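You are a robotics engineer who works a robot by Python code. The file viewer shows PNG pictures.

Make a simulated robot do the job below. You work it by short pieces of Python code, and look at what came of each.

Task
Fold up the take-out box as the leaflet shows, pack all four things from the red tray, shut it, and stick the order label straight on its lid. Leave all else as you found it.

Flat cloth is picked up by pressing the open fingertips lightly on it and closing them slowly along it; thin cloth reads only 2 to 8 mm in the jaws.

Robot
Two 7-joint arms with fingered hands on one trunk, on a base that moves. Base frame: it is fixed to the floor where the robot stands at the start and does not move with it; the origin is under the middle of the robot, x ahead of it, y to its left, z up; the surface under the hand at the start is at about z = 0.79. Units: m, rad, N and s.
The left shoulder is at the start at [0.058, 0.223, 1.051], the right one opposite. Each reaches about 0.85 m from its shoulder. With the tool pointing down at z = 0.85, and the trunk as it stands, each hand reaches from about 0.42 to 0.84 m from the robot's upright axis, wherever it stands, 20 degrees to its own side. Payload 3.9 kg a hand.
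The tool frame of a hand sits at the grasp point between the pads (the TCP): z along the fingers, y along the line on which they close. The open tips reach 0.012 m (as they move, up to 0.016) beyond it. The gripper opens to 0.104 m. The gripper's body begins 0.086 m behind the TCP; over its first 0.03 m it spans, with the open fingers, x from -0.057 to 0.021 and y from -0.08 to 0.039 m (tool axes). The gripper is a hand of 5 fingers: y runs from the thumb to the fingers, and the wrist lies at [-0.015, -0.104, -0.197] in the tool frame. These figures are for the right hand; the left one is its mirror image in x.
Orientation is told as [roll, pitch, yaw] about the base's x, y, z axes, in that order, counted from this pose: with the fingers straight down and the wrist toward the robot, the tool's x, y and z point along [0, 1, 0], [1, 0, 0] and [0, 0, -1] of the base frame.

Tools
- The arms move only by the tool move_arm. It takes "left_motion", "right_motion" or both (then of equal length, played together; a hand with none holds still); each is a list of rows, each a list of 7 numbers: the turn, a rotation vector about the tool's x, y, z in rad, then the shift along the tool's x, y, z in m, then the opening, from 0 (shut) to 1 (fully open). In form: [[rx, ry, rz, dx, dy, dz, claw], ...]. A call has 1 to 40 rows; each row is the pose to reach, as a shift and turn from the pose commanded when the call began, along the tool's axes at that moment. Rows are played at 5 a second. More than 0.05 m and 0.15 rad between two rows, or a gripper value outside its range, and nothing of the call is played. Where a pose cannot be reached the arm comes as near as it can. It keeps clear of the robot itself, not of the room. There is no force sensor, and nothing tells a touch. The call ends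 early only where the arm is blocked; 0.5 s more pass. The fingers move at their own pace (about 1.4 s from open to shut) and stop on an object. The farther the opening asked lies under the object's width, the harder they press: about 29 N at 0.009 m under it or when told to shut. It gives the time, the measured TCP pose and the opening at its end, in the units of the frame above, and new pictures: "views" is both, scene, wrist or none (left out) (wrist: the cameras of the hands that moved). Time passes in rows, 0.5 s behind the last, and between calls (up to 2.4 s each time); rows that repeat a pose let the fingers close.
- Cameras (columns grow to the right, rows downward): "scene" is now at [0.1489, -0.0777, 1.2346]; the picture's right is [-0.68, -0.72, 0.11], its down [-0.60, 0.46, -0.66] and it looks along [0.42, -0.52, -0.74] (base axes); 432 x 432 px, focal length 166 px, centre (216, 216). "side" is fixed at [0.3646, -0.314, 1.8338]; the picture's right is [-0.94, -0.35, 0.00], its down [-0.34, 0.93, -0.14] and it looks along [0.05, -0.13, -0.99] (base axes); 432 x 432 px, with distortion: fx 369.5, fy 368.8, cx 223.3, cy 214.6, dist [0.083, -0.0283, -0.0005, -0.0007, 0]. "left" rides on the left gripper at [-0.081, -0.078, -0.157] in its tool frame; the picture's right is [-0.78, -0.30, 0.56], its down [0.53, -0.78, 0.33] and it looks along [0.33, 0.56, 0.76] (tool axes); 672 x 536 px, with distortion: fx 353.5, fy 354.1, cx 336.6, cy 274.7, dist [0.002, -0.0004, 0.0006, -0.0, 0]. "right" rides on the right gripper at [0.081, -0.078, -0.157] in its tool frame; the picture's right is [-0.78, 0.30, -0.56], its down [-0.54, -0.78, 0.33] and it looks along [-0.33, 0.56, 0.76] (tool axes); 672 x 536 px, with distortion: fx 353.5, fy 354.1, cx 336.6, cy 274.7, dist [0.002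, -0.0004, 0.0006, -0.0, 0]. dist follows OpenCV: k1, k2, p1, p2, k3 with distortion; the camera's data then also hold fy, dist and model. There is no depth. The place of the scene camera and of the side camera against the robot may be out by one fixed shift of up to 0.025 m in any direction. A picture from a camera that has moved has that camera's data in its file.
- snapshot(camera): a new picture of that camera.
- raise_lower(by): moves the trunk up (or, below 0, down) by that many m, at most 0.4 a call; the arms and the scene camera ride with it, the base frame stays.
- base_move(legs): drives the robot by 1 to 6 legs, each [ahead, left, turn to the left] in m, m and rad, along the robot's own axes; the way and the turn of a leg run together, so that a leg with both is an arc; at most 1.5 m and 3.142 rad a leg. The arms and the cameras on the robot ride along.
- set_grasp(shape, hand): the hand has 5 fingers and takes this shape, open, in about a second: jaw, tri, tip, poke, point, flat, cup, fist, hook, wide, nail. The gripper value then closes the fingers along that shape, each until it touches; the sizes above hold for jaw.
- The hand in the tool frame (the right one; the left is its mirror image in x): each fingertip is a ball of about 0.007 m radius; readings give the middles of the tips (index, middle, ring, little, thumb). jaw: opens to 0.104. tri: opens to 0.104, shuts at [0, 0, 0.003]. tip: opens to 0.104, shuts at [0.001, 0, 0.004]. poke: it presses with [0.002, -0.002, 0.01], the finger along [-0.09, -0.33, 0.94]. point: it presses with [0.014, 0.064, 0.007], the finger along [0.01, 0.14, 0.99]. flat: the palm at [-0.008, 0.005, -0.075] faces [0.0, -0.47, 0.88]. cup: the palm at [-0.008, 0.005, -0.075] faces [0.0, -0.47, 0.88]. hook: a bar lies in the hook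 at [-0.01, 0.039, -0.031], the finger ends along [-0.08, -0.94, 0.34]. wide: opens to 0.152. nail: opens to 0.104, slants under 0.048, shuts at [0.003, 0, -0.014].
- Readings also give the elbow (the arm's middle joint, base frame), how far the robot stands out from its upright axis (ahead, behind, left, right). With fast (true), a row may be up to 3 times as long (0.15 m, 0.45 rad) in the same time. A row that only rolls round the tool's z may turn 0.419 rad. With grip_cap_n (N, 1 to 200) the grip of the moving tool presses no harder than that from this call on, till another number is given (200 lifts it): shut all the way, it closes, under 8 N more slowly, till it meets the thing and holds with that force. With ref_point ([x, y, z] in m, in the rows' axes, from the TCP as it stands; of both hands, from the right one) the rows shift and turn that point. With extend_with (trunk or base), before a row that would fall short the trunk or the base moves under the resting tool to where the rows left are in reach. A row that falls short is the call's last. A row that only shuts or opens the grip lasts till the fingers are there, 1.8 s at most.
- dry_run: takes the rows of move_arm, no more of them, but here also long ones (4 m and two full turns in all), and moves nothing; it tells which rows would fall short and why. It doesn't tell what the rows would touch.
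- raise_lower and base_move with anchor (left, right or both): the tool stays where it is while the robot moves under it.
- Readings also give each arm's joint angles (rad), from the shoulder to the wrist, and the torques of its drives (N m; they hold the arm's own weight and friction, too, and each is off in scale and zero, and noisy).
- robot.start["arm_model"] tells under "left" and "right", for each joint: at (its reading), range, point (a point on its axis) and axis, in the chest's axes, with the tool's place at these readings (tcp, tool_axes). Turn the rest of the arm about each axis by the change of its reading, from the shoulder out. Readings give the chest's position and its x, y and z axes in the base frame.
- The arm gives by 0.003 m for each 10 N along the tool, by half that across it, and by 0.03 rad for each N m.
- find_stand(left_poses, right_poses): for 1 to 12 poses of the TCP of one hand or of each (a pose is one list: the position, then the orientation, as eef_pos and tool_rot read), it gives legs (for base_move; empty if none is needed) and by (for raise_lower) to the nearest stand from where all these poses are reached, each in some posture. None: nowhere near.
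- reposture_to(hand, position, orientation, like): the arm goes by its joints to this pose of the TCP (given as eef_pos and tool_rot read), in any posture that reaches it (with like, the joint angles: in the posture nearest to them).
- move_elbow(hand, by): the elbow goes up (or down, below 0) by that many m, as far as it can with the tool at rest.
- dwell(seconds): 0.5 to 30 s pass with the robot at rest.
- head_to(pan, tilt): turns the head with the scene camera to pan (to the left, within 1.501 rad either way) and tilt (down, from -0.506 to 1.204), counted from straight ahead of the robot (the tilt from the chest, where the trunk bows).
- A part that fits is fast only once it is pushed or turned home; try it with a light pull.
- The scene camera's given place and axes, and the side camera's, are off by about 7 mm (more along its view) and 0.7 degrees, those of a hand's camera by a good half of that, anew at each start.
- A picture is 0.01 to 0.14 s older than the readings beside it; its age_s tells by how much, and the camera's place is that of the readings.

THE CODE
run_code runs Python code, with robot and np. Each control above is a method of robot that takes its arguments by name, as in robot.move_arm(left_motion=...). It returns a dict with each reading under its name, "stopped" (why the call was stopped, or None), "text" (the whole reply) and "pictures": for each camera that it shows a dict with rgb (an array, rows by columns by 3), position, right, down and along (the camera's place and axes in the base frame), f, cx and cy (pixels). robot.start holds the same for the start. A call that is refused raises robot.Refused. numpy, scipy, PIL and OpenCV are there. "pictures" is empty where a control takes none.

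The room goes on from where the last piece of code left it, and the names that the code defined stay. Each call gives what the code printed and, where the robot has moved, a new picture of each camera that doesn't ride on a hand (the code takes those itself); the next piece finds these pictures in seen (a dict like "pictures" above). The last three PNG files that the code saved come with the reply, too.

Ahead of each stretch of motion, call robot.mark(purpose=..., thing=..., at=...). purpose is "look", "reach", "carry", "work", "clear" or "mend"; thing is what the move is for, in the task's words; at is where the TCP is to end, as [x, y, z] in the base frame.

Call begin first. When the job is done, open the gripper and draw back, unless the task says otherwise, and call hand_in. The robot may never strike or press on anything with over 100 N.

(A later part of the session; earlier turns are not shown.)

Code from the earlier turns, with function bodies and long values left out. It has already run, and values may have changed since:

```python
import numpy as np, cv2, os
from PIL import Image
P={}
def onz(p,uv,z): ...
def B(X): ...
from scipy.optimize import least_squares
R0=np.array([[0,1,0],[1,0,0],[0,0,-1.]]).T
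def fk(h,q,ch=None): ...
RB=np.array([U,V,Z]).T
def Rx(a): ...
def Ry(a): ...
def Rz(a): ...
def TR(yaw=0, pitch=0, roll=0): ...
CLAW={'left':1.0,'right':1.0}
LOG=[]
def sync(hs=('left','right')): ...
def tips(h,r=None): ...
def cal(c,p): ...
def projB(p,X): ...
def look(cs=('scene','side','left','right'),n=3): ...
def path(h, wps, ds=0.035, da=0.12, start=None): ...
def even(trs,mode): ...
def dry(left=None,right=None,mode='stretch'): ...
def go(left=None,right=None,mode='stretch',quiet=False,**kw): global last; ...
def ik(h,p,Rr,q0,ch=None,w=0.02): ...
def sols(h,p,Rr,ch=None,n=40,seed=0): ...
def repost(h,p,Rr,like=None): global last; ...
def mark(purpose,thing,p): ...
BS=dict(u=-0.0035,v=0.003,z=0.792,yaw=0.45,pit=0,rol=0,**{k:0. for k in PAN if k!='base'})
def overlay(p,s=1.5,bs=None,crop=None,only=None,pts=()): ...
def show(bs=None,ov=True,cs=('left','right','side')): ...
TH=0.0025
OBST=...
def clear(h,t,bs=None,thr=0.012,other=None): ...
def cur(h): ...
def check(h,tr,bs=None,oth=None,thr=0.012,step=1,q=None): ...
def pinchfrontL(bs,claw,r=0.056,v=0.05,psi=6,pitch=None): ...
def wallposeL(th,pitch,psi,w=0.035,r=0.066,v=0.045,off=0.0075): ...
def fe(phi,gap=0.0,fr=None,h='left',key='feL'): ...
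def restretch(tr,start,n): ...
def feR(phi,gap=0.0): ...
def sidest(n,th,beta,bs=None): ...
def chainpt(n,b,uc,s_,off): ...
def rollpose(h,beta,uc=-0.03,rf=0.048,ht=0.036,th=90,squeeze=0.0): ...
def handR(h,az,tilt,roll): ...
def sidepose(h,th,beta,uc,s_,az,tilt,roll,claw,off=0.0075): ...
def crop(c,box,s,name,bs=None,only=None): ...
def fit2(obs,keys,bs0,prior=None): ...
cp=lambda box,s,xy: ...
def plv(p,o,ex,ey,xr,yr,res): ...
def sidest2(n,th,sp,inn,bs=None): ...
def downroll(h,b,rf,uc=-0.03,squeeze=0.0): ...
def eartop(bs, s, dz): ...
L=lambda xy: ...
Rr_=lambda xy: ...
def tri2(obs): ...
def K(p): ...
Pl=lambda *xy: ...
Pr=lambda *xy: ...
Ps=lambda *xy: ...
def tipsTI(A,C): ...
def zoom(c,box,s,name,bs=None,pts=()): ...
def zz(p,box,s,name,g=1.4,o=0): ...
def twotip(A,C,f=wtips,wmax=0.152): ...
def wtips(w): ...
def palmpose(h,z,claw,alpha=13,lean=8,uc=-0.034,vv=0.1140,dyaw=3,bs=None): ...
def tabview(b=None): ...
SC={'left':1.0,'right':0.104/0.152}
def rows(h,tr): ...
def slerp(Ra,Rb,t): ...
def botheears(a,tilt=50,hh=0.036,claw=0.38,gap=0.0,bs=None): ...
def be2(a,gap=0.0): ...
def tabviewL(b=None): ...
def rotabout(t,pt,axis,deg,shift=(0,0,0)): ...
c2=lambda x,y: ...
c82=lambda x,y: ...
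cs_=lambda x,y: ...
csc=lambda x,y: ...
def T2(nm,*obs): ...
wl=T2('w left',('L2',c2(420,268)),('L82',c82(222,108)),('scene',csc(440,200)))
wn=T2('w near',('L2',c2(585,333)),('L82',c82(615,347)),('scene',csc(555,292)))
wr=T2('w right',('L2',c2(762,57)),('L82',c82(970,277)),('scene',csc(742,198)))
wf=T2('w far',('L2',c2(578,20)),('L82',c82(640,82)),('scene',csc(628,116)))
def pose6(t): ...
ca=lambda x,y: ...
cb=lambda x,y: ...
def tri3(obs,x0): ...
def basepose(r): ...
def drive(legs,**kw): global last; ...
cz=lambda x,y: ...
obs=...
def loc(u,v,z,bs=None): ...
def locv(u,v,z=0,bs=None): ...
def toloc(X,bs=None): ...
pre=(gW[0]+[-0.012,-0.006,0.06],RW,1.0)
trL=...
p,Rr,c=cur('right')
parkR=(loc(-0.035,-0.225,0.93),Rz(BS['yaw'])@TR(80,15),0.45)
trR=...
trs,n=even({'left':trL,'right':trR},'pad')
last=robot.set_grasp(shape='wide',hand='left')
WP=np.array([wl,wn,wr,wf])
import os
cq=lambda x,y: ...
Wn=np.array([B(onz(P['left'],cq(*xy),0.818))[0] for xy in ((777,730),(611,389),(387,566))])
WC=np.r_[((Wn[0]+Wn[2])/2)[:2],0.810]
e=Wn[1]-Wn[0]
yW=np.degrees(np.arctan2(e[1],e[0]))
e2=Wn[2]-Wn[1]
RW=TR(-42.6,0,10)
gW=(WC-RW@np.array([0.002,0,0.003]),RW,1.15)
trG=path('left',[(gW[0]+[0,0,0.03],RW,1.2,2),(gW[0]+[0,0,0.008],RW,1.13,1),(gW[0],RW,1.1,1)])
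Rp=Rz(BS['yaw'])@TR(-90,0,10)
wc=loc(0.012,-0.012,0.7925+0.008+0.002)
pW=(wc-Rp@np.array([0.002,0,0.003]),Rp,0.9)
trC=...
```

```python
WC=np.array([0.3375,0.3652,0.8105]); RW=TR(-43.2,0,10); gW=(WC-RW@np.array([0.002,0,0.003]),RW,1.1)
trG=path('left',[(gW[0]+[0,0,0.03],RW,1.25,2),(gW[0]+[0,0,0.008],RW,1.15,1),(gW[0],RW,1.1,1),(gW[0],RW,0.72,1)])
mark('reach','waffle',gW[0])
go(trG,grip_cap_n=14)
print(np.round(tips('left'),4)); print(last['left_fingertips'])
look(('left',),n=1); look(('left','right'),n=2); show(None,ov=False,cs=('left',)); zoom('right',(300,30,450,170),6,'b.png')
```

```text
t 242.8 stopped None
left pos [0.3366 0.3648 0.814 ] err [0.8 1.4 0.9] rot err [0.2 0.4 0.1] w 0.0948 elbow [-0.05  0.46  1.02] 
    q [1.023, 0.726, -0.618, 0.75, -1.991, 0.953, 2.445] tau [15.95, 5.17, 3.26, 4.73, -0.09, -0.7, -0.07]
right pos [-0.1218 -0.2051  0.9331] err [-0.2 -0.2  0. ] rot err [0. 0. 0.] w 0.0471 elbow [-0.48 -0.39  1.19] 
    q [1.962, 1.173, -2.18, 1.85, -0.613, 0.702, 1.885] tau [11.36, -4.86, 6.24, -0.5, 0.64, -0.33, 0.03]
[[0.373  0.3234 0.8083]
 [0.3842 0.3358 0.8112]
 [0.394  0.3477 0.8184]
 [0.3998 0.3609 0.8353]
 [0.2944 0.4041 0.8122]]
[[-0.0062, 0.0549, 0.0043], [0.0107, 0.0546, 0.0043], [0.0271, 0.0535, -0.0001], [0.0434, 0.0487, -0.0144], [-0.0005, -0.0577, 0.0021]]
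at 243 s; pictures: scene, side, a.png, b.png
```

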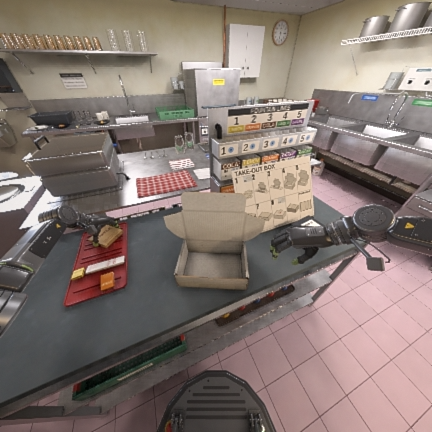

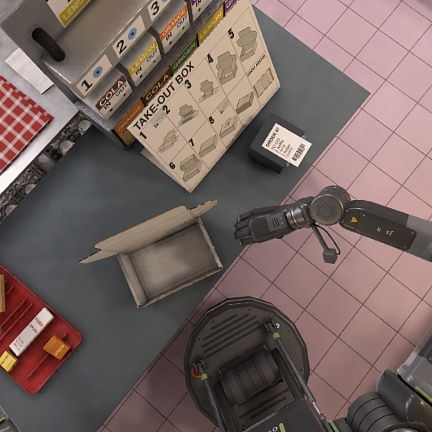

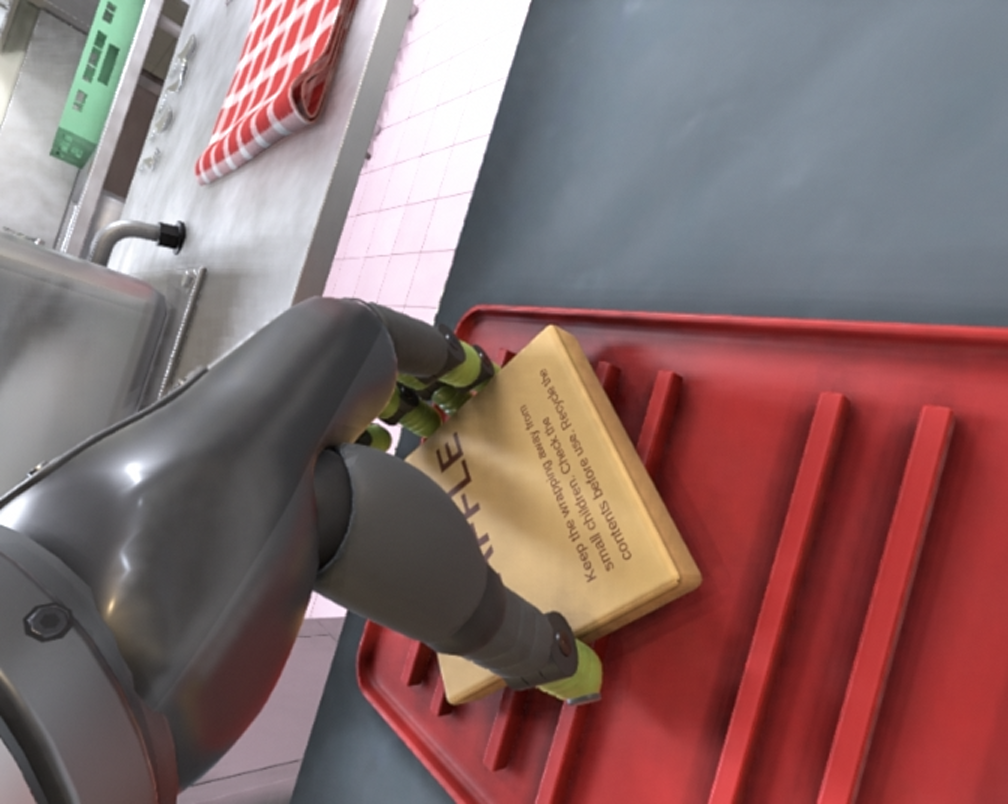

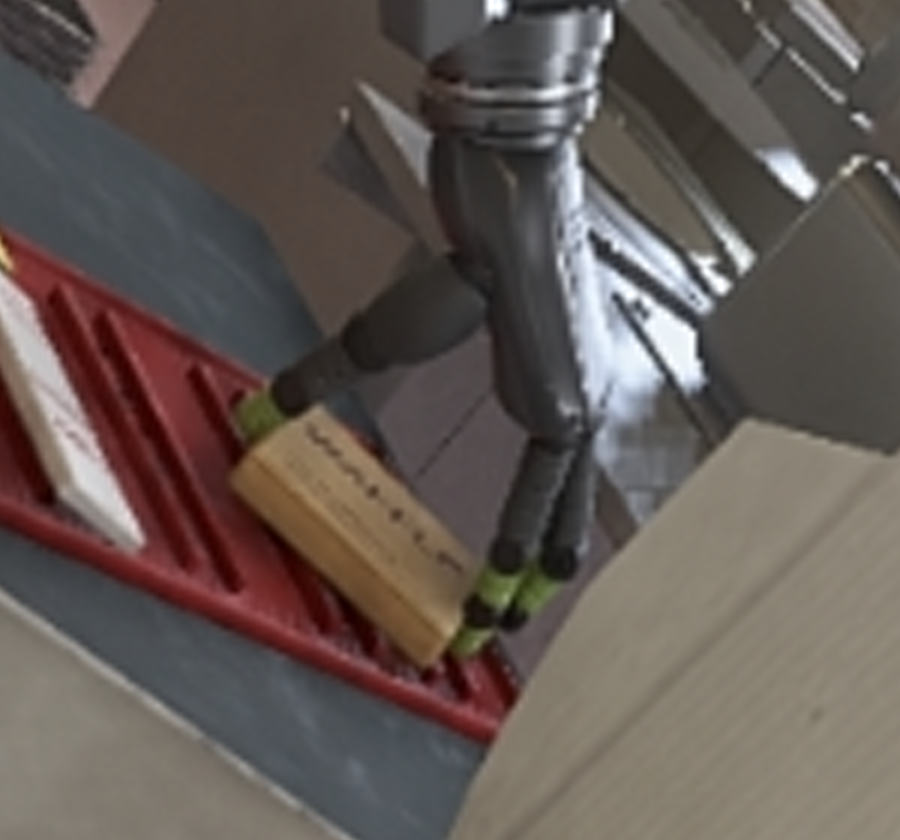

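```python
Rp=Rz(BS['yaw'])@TR(-90,0,10); wc=loc(0.012,-0.030,0.7925+0.0085+0.002); pW=(wc-Rp@np.array([0.002,0,0.003]),Rp,0.72)
trC=path('left',[(gW[0]+[0,0,0.012],RW,0.72,1),(gW[0]+[-0.01,-0.005,0.04],RW,0.72,1),(np.array([0.27,0.33,0.89]),slerp(RW,Rp,0.15),0.72),(loc(-0.025,0.17,0.915),slerp(RW,Rp,0.7),0.72),(pW[0]+locv(-0.016,0.03,0.11),Rp,0.72),(pW[0]+locv(-0.008,0,0.082),Rp,0.72)])
mark('carry','waffle',pW[0])
go(trC)
look(n=1); look(n=2); show(BS,cs=('left','right'))
```

```text
t 248.2 stopped None
left pos [-0.0023 -0.0473  0.8878] err [0.6 0.5 0.2] rot err [0.3 0.3 0.2] w 0.0944 elbow [-0.05  0.33  0.99] 
    q [1.031, 0.318, -0.939, 1.588, -1.894, 1.332, 2.443] tau [16.5, -1.1, 6.06, 4.28, 0.21, -0.87, -0.15]
right pos [-0.1219 -0.2059  0.9323] err [-0.2 -0.9 -0.8] rot err [0. 0. 0.] w 0.0471 elbow [-0.48 -0.39  1.19] 
    q [1.962, 1.173, -2.18, 1.85, -0.613, 0.7, 1.887] tau [11.69, -4.31, 5.94, -0.4, 0.62, -0.43, 0.01]
at 248 s; pictures: scene, side, a.png, b.png
```

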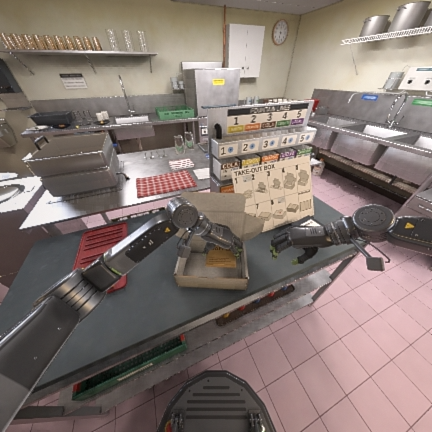

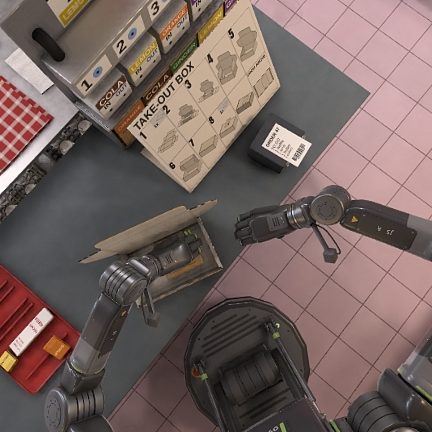

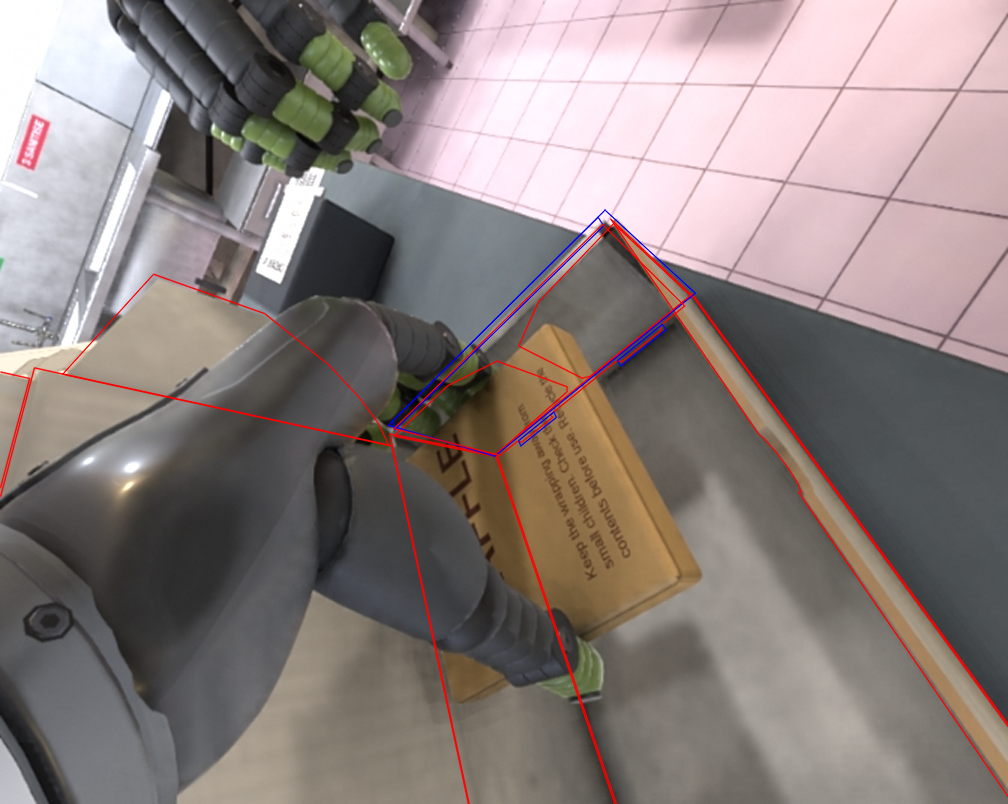

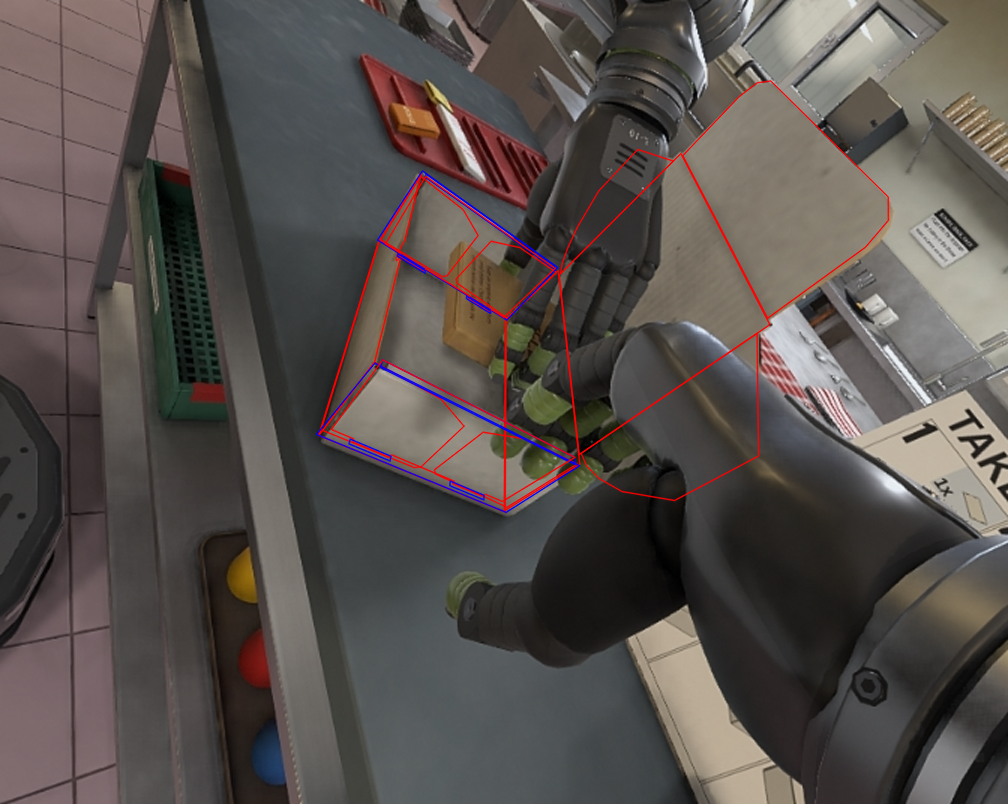

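```python
wc=loc(0.012,-0.027,0.803); pW=(np.r_[(wc-Rp@np.array([0.002,0,0.003]))[:2],0.8058],Rp,0.72)
trP=path('left',[(pW[0]+locv(-0.003,0,0.045),Rp,0.72,1),(pW[0]+[0,0,0.015],Rp,0.72,1),(pW[0]+[0,0,0.004],Rp,0.72,1),(*pW,1)])
mark('carry','waffle',pW[0]); go(trP,quiet=True)
for xy in ((50,772),(115,840),(55,922)): print(np.round(B(onz(P['side'],cs_(*xy),0.809))[0],4))
BC=np.array([0.178,0.452,0.803]); RBu=TR(0,-8,13)
preB=(BC+[-0.004,-0.008,0.06],RBu,0.6)
trO=[(pW[0],Rp,1.04)]+path('left',[(pW[0]+[0,0,0.02],Rp,1.05,1),(pW[0]+locv(-0.006,0.008,0.06),Rp,0.95,1),(pW[0]+locv(-0.018,0.035,0.098),Rp,0.8,1)],start=(pW[0],Rp,1.04))
trN=path('left',[(loc(-0.03,0.17,0.915),slerp(Rp,RBu,0.25),0.6),(np.array([0.13,0.36,0.895]),slerp(Rp,RBu,0.75),0.6),preB],start=trO[-1],da=0.14)
check('left',trO[1:]+trN,BS,cur('right'),0.012)
r=dry(trO+trN)
if 'every row' in r['text']:
    mark('clear','waffle',trO[-1][0]); go(trO,quiet=True)
    mark('reach','butter',BC); go(trN)
    look(n=1); look(n=3); show(BS,ov=False,cs=('left','right'))
```

```text
[0.1908 0.4294 0.809 ]
[0.155  0.4318 0.809 ]
[0.1514 0.4658 0.809 ]
  19 [0.163 0.423 0.871] IK 0.006 
  20 [0.174 0.444 0.863] IK 0.011 
  q end [ 0.46  0.52  0.35  1.69 -2.86  1.72  3.  ]
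22 rows: left hand would fall short: row 21, 22 (row 21: joint 5, 7 at its end (1 is at the shoulder); short by 0.023 m and 0.14 rad; another posture of the arm reaches the last pose; with extend_with the robot looks for a place from which the rows are in reach)
left fingertips at the last pose, as now bent (base frame): [[0.858, 0.09, 0.851], [0.863, 0.106, 0.855], [0.868, 0.121, 0.862], [0.869, 0.132, 0.882], [0.753, 0.13, 0.87]]
at 249 s; pictures: scene, side
```

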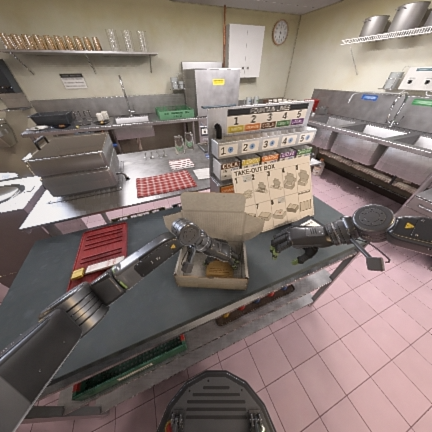

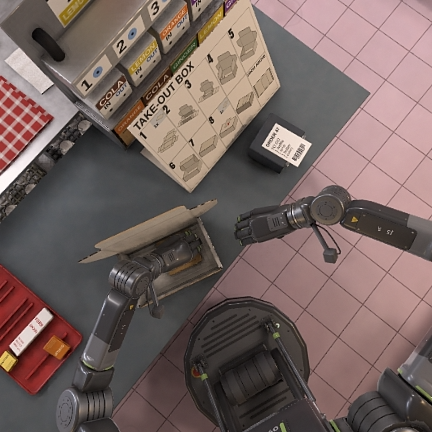

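```python
np.set_printoptions(suppress=True,linewidth=200)
def showsols(nm,h,p,Rr,n=30):
    S_=sols(h,p,Rr,n=n); print(nm)
    for br in (1,-1):
        s=[x for x in S_ if np.sign(x[1][5])==br]
        if s:
            b=max(s,key=lambda x:x[0]); print('  q6',br,'n',len(s),'best margin %.2f'%b[0],np.round(b[1],2),'elbow',np.round(b[2],2))
showsols('butter','left',BC,RBu)
showsols('butter -90','left',BC,TR(-90,0,-5))
showsols('cutlery','left',np.array([0.18,0.358,0.804]),TR(0,-8,3))
showsols('syrup','left',np.array([0.10,0.346,0.81]),TR(-90,0,15))
showsols('box -90','left',loc(0,0.055,0.806),Rp)
showsols('box 0','left',loc(0.01,-0.02,0.82),Rz(BS['yaw'])@TR(0,0,0))
print(last['left_joint angles'])
```

```text
butter
  q6 1 n 9 best margin 0.63 [ 1.5   1.27 -1.87  1.62 -2.24  1.   -2.15] elbow [-0.11  0.59  1.13]
  q6 -1 n 13 best margin 0.81 [ 0.73  1.22 -0.87  1.62  0.76 -1.2   0.79] elbow [-0.14  0.6   1.06]
butter -90
  q6 1 n 13 best margin 0.63 [ 1.22  1.07 -1.46  0.75 -0.86  1.37  1.47] elbow [-0.08  0.55  1.09]
  q6 -1 n 9 best margin 0.31 [ 0.81  0.86 -0.24  0.74  1.42 -1.7  -1.58] elbow [-0.09  0.52  1.01]
cutlery
  q6 1 n 9 best margin 0.68 [ 1.52  1.15 -1.88  1.64 -2.17  0.94 -2.  ] elbow [-0.09  0.57  1.13]
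  q6 -1 n 12 best margin 0.79 [ 0.78  1.08 -0.87  1.64  0.78 -1.22  0.89] elbow [-0.12  0.57  1.04]
syrup
  q6 1 n 13 best margin 0.77 [ 0.12  1.01 -0.05  1.75 -1.67  1.16  1.97] elbow [-0.2   0.6   0.98]
  q6 -1 n 12 best margin 0.77 [ 0.12  1.04 -0.08  1.75  1.49 -1.13 -1.17] elbow [-0.2   0.6   0.99]
box -90
  q6 1 n 9 best margin 0.58 [ 0.71  0.34 -0.61  1.56 -2.03  1.43  2.1 ] elbow [-0.11  0.37  0.92]
  q6 -1 n 5 best margin 0.66 [ 0.77  0.41 -0.73  1.56  1.2  -1.34 -1.  ] elbow [-0.09  0.38  0.93]
box 0
  q6 1 n 5 best margin 0.49 [ 1.59  0.24 -1.97  1.71 -2.37  1.17 -1.43] elbow [-0.01  0.29  1.14]
  q6 -1 n 11 best margin 0.54 [ 1.13  0.29 -1.41  1.71  0.48 -1.46  1.31] elbow [-0.04  0.32  1.01]
[0.925, 0.305, -0.983, 1.463, -1.943, 1.196, 2.3]
at 249 s; pictures: none, as the robot has not moved
```

```python
outL=(loc(-0.05,0.235,0.925),slerp(Rp,RBu,0.3),0.6)
trN=path('left',[outL],start=trO[-1],da=0.14)
q=np.array(last['left_joint angles'])
for t in trO+trN: q,e1,e2=ik('left',t[0],t[1],q)
q2,e1,e2=ik('left',preB[0],preB[1],np.array([0.73,1.22,-0.87,1.62,0.76,-1.2,0.79])); print(np.round(q,2),np.round(q2,2),e1)
for s in np.linspace(0,1,9):
    o=fk('left',q+(q2-q)*s); t=(B(o[0]),RB.T@o[1],0.6); print(round(s,2),np.round(t[0],3),clear('left',t,BS,0.07))
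r=dry(trO+trN)
if 'every row' in r['text']:
    mark('clear','waffle',trO[-1][0]); go(trO+trN)
    look(n=1); look(n=2); show(BS,ov=False,cs=('right',))
```

```text
[ 0.8   1.02 -0.62  2.01 -1.82  1.3   2.8 ] [ 0.81  1.26 -0.83  1.71  0.83 -1.34  0.76] 3.0162284518462355e-06
0.0 [0.066 0.213 0.925] 
0.12 [0.054 0.154 0.963] flL:litT 57,lit2 59,ring2 67,ringT 67
0.25 [0.07  0.12  1.022] lid:ringT 61,midT 65; tuck:ringT 54,ring2 56,litT 57,midT 60; flL:ringT 63,midT 68
0.38 [0.121 0.122 1.075] tuck:indT 60,midT 67
0.5 [0.194 0.162 1.097] 
0.62 [0.259 0.231 1.071] 
0.75 [0.285 0.314 1.004] 
0.88 [0.255 0.389 0.923] 
1.0 [0.174 0.444 0.863] table:indT 57,midT 60,ind2 67,ringT 67; tray:indT 16,midT 19,ind2 27,ringT 27
12 rows: every row is in reach
left fingertips at the last pose, as now bent (base frame): [[0.614, -0.125, 0.918], [0.631, -0.127, 0.921], [0.647, -0.13, 0.926], [0.66, -0.127, 0.945], [0.64, -0.014, 0.927]]
t 253.7 stopped None
left pos [0.0672 0.2133 0.9256] err [ 1.3 -0.   0.6] rot err [0.1 0.1 0.1] w 0.0635 elbow [-0.11  0.55  1.03] 
    q [0.792, 1.012, -0.606, 2.005, -1.824, 1.311, 2.8] tau [11.39, 5.27, 5.93, 2.65, -0.24, -0.84, -0.06]
right pos [-0.1217 -0.2047  0.9333] err [-0.   0.3  0.2] rot err [0. 0. 0.] w 0.0471 elbow [-0.48 -0.39  1.19] 
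    q [1.96, 1.173, -2.18, 1.848, -0.613, 0.702, 1.885] tau [12.06, -4.47, 5.85, -0.49, 0.64, -0.35, 0.04]
at 254 s; pictures: scene, side, a.png
```

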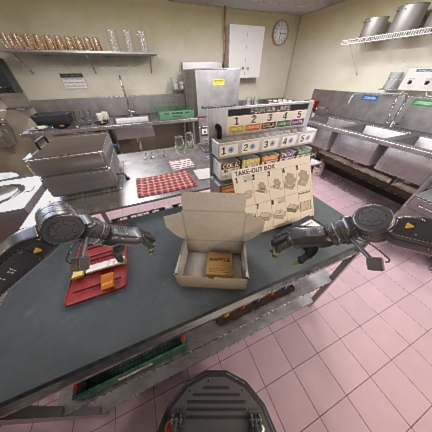

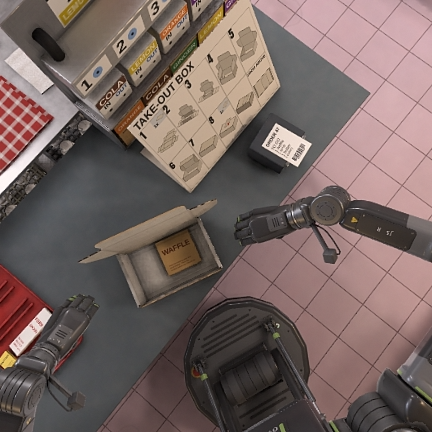

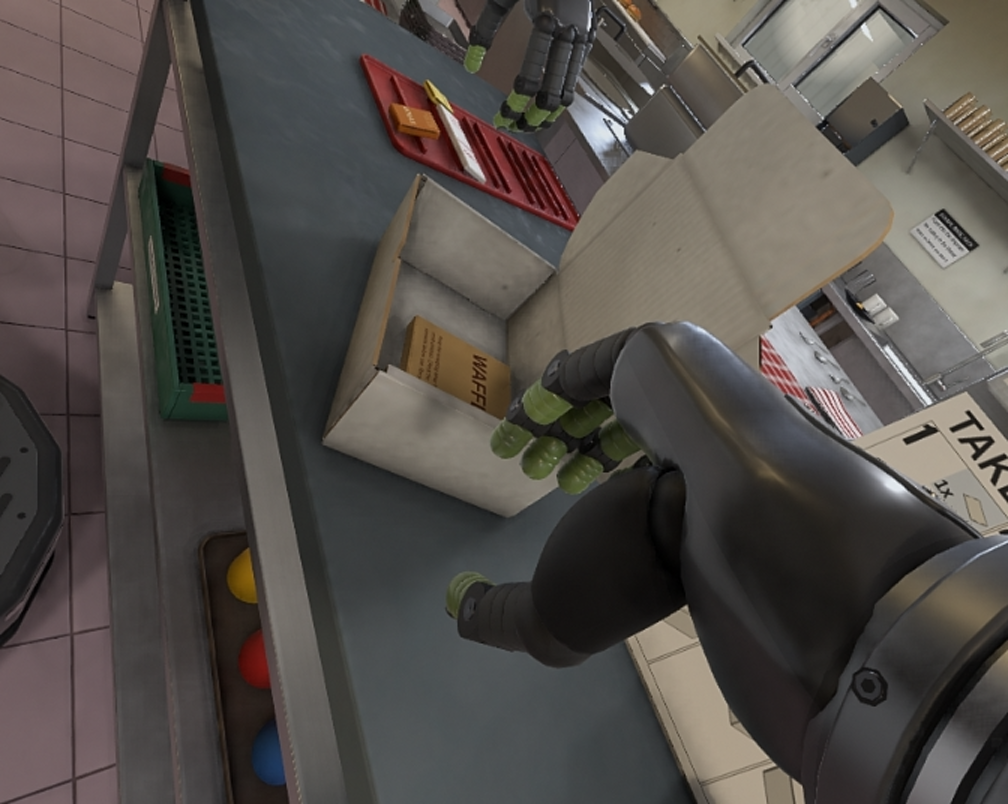

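```python
p,Rr,c=cur('left')
m1=(np.array([0.13,0.37,0.92]),slerp(Rp,RBu,0.55),0.6)
trN=path('left',[m1],da=0.14)
r=dry(trN)
if 'every row' in r['text']:
    mark('reach','butter',BC); go(trN,quiet=True)
    preB=(BC+[-0.006,-0.01,0.075],RBu,0.6)
    try:
        repost('left',preB[0],preB[1],like=[0.81,1.26,-0.83,1.71,0.83,-1.34,0.76])
    except robot.Refused as e: print('refused',e)
    look(n=1); look(n=3); show(BS,ov=False,cs=('left',))
```

```text
5 rows: every row is in reach
left fingertips at the last pose, as now bent (base frame): [[0.749, 0.019, 0.913], [0.765, 0.023, 0.915], [0.78, 0.028, 0.922], [0.793, 0.029, 0.936], [0.729, 0.093, 0.922]]
t 259.9 stopped None
left pos [0.1725 0.4422 0.8779] err [ 0.5  0.2 -0.1] rot err [ 0.1 -0.1  0.3] w 0.0635 elbow [-0.14  0.61  1.08] 
    q [0.799, 1.26, -0.771, 1.742, 0.836, -1.391, 0.749] tau [10.37, 8.48, 6.89, 2.54, -0.87, 0.1, -0.13]
right pos [-0.1215 -0.2041  0.9335] err [0.1 0.9 0.4] rot err [0. 0. 0.] w 0.0471 elbow [-0.48 -0.39  1.19] 
    q [1.963, 1.175, -2.18, 1.85, -0.613, 0.703, 1.887] tau [11.69, -4.09, 6.04, -0.08, 0.62, -0.37, 0.04]
at 260 s; pictures: scene, side, a.png
```

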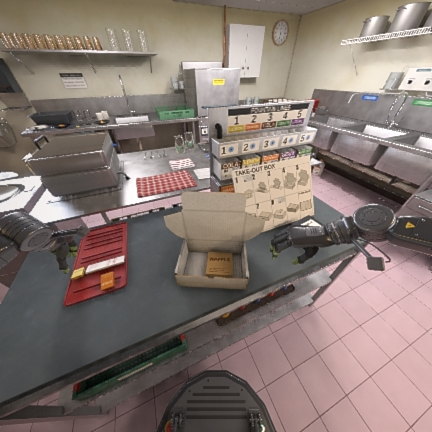

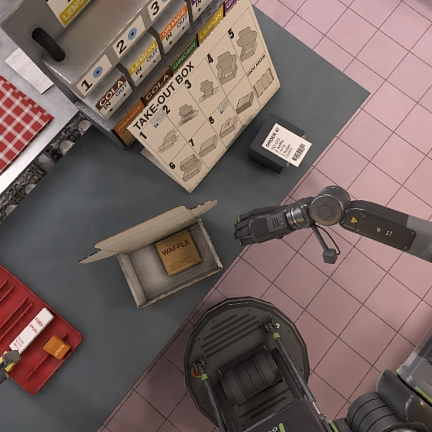

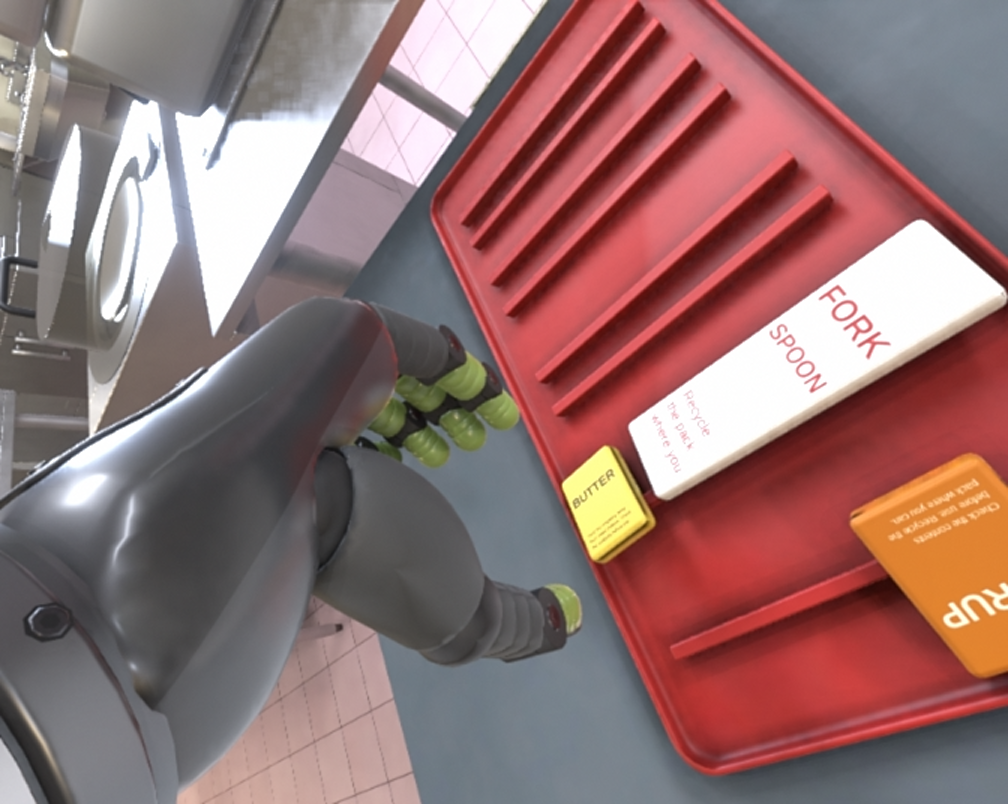

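```python
P['LT']=P['left']
P['S0']=[cal(c,p) for c,p in LOG if c=='side'][-3]
zoom('left',(360,280,460,390),10,'a.png'); zoom('S0',(0,335,40,385),20,'b.png'); zoom('right',(235,30,335,130),10,'c.png')
```

```text
at 260 s; pictures: a.png, b.png, c.png
```

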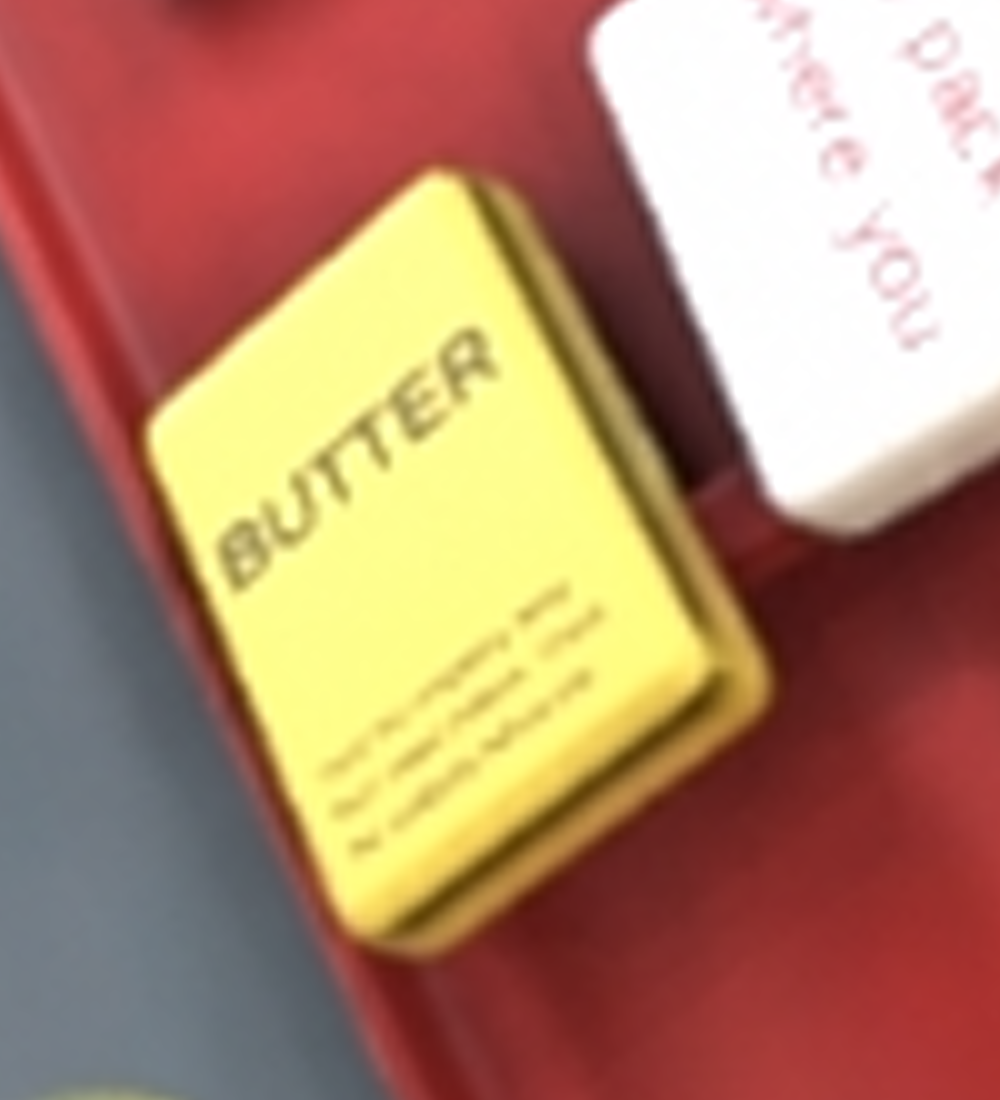

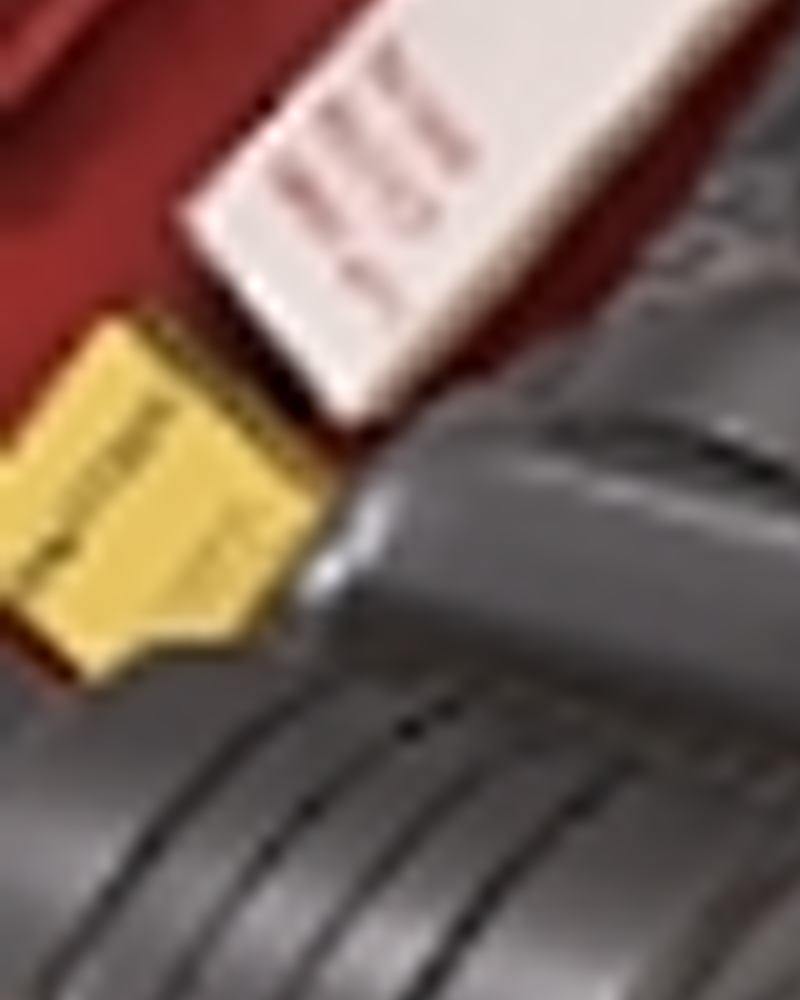

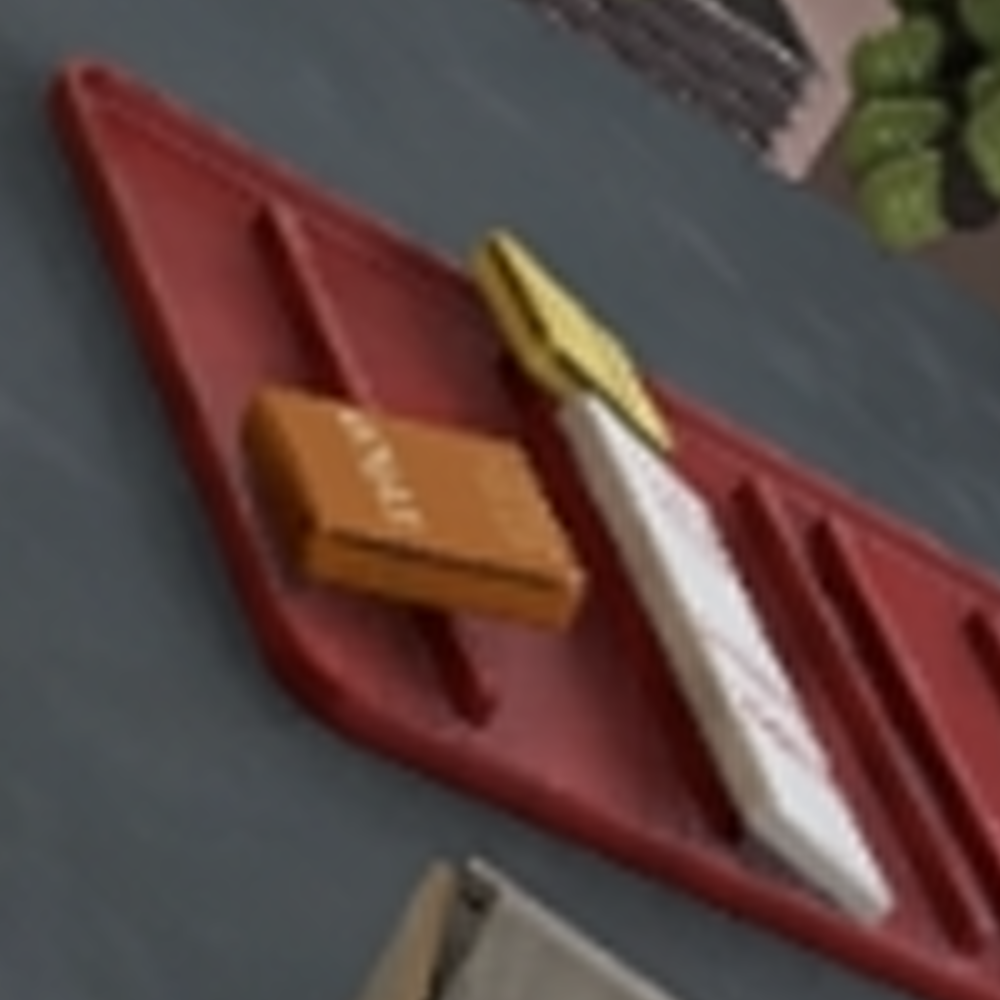

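```python
cl=lambda x,y:cp((360,280),10,(x,y)); cr=lambda x,y:cp((235,30),10,(x,y))
bfr=T2('b far right',('left',cl(445,160)),('right',cr(675,445)))
bfl=T2('b far left',('left',cl(138,425)),('right',cr(622,345)))
bnl=T2('b near left',('left',cl(355,945)),('right',cr(497,228)))
bnr=T2('b near right',('left',cl(725,668)),('right',cr(560,352)))
T2('b near right bot',('left',cl(778,705)),('right',cr(545,392)))
cfl=T2('c far left',('left',Pl(627,425)),('right',cr(705,505)))
cnl=T2('c near left',('left',Pl(658,500)),('right',cr(588,392)))
cfr=T2('c far right',('left',Pl(922,218)),('right',cr(893,903)))
cnr=T2('c near right',('left',Pl(1003,295)),('right',cr(770,800)))
sfl=T2('s far left',('left',Pl(850,512)),('right',cr(520,438)))
sfr=T2('s far right',('left',Pl(978,453)),('right',cr(588,572)))
snl=T2('s near left',('left',Pl(975,680)),('right',cr(265,385)))
T2('rib1 left end',('left',Pl(671,648)),('right',cr(275,200)))
T2('rib3 left end',('left',Pl(553,405)),('right',cr(757,478)))
for xy in ((548,475),(610,600),(680,752)): print('rim',np.round(B(onz(P['left'],Pl(*xy),0.802))[0],4))
```

```text
b far right [ -866656.8872 -1280141.8222  1142717.6624] [-135.8   -0.3  -66.8  113.4]
b far left [ -764585.5272 -1288467.4727  1005652.7691] [-123.    -9.7  -68.9   97.5]
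b near left [ -628454.9443 -1337521.4881  1032384.2554] [-138.1  -32.3  -89.5   97.4]
b near right [ -676698.9687 -1245842.4924  1116258.2703] [-153.9  -22.7  -88.7  115.4]
b near right bot [ -666827.9031 -1237728.2513  1133932.6576] [-154.9  -25.4  -90.4  114.9]
c far left [ -896431.4877 -1235642.4067  1179992.923 ] [-141.     3.3  -65.8  120. ]
c near left [ -705120.6173 -1216470.9298  1133771.2472] [-155.9  -17.4  -85.8  120.1]
c far right [0.1969 0.294  0.8041] [0.  0.1 0.4 0.1]
c near right [0.0653 0.132  0.894 ] [ 2.3  9.4 19.1  4.4]
s far left [ -944902.8883 -1621382.3454  2105240.0041] [-225.1  -25.5 -110.8  170.7]
s far right [ -959966.0388 -1225007.1978  2215575.2649] [-267.5  -14.  -112.   212.9]
s near left [ -541172.8899 -1706072.3252  2323447.0534] [-278.5  -87.8 -158.6  178.1]
rib1 left end [ -519795.4465 -1503969.4966  1262983.4778] [-165.5  -60.  -113.5  104.4]
rib3 left end [ -913066.8376 -1219458.8743  1015538.3886] [-117.    10.   -52.1  104. ]
rim [0.2024 0.4744 0.802 ]
rim [0.1353 0.4718 0.802 ]
rim [0.0722 0.4717 0.802 ]
at 260 s; pictures: none, as the robot has not moved
```

```python
def T2(nm,*obs,x0=(0.17,0.4,0.8)):
    f=lambda X:np.concatenate([projB(P[c],X)[0]-xy for c,xy in obs])
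    s=least_squares(f,x0,x_scale=0.001); print(nm,np.round(s.x,4),np.round(s.fun,1)); return s.x
bfr=T2('b far right',('left',cl(445,160)),('right',cr(675,445)))
bfl=T2('b far left',('left',cl(138,425)),('right',cr(622,345)))
bnl=T2('b near left',('left',cl(355,945)),('right',cr(497,228)))
bnr=T2('b near right',('left',cl(725,668)),('right',cr(560,352)))
T2('b near right bot',('left',cl(778,705)),('right',cr(545,392)))
cfl=T2('c far left',('left',Pl(627,425)),('right',cr(705,505)))
cnl=T2('c near left',('left',Pl(658,500)),('right',cr(588,392)))
cfr=T2('c far right',('left',Pl(922,218)),('right',cr(893,903)))
cnr=T2('c near right',('left',Pl(1003,295)),('right',cr(770,800)))
sfl=T2('s far left',('left',Pl(850,512)),('right',cr(520,438)))
sfr=T2('s far right',('left',Pl(978,453)),('right',cr(588,572)))
snl=T2('s near left',('left',Pl(975,680)),('right',cr(265,385)))
T2('rib1 left end',('left',Pl(671,648)),('right',cr(275,200)))
T2('rib3 left end',('left',Pl(553,405)),('right',cr(757,478)));
```

```text
b far right [0.196  0.4344 0.8062] [-0.   0.3  0.9  0.5]
b far left [0.1931 0.4668 0.8065] [-0.   0.3  0.6  0.4]
b near left [0.1516 0.4625 0.8156] [-0.   0.1  0.2  0.2]
b near right [0.1557 0.43   0.813 ] [ 0.  -0.3 -0.7 -0.5]
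b near right bot [0.1539 0.4317 0.8046] [ 0.1 -1.  -2.3 -1.8]
c far left [0.1989 0.422  0.8032] [-0.  -0.  -0.1 -0.1]
c near left [0.1609 0.4224 0.8116] [ 0.  -0.3 -0.7 -0.5]
c far right [0.1969 0.294  0.8041] [0.  0.1 0.4 0.1]
c near right [0.1604 0.2952 0.8112] [0.  0.1 0.4 0.1]
s far left [0.1247 0.3628 0.8201] [-0.1  0.8  2.3  1.7]
s far right [0.1246 0.3261 0.8201] [-0.   0.3  1.2  0.7]
s near left [0.0709 0.3637 0.8073] [ 0.  -0.1 -0.4 -0.4]
rib1 left end [0.1076 0.4554 0.8   ] [-0.2  0.6  1.1  1.4]
rib3 left end [0.2318 0.4537 0.8016] [0.  0.6 1.5 0.7]
at 260 s; pictures: none, as the robot has not moved
```

```python
BC=np.array([0.173,0.4455,0.8066]); RBu=Rz(6)@Ry(10)@Rx(15)@R0
gB=(BC-RBu@np.array([0,0,0.0035]),RBu,0.56)
print(np.round(gB[0]+np.array([[-0.006,0.036,0.0035],[0.011,0.036,0.004],[0.028,0.036,0],[0.042,0.038,-0.012],[0,-0.037,0.003]])@RBu.T,4))
trG=path('left',[(gB[0]+[0,0,0.03],RBu,0.58,2),(gB[0]+[0,0,0.008],RBu,0.56,1),(gB[0],RBu,0.55,1),(gB[0],RBu,0.2,1)])
mark('reach','butter',gB[0])
go(trG,grip_cap_n=10)
print(np.round(tips('left'),4)); print(last['left_fingertips'])
look(('left',),n=1); look(('left','right','side'),n=2); zoom('left',(200,200,480,460),3.5,'a.png'); zoom('right',(235,10,355,130),8,'b.png'); zoom('side',(105,205,235,315),8,'c.png',BS)
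```

```text
[[0.2086 0.4434 0.7988]
 [0.2075 0.4599 0.8027]
 [0.2074 0.4754 0.8108]
 [0.2109 0.4862 0.8255]
 [0.1369 0.4416 0.8135]]
t 262.3 stopped None
left pos [0.1735 0.4455 0.8115] err [-0.2  0.8  1.6] rot err [-0.1 -0.4 -0.3] w 0.0383 elbow [-0.13  0.59  1.05] 
    q [0.73, 1.169, -0.819, 1.632, 0.737, -1.34, 0.808] tau [8.64, 8.35, 4.94, 2.32, -0.48, -0.06, -0.11]
right pos [-0.1221 -0.2043  0.9335] err [-0.5  0.7  0.4] rot err [0. 0. 0.] w 0.0471 elbow [-0.48 -0.39  1.19] 
    q [1.963, 1.173, -2.18, 1.85, -0.613, 0.703, 1.887] tau [11.87, -4.31, 6.12, -0.43, 0.65, -0.4, 0.04]
[[0.2    0.443  0.802 ]
 [0.1979 0.4596 0.8062]
 [0.1916 0.4746 0.815 ]
 [0.1953 0.4853 0.8294]
 [0.1466 0.4442 0.8138]]
[[-0.0062, 0.0274, 0.0035], [0.011, 0.0263, 0.0039], [0.0281, 0.0201, 0.0003], [0.0419, 0.0223, -0.0116], [0.0008, -0.0269, 0.0025]]
at 262 s; pictures: scene, side, a.png, b.png, c.png
```

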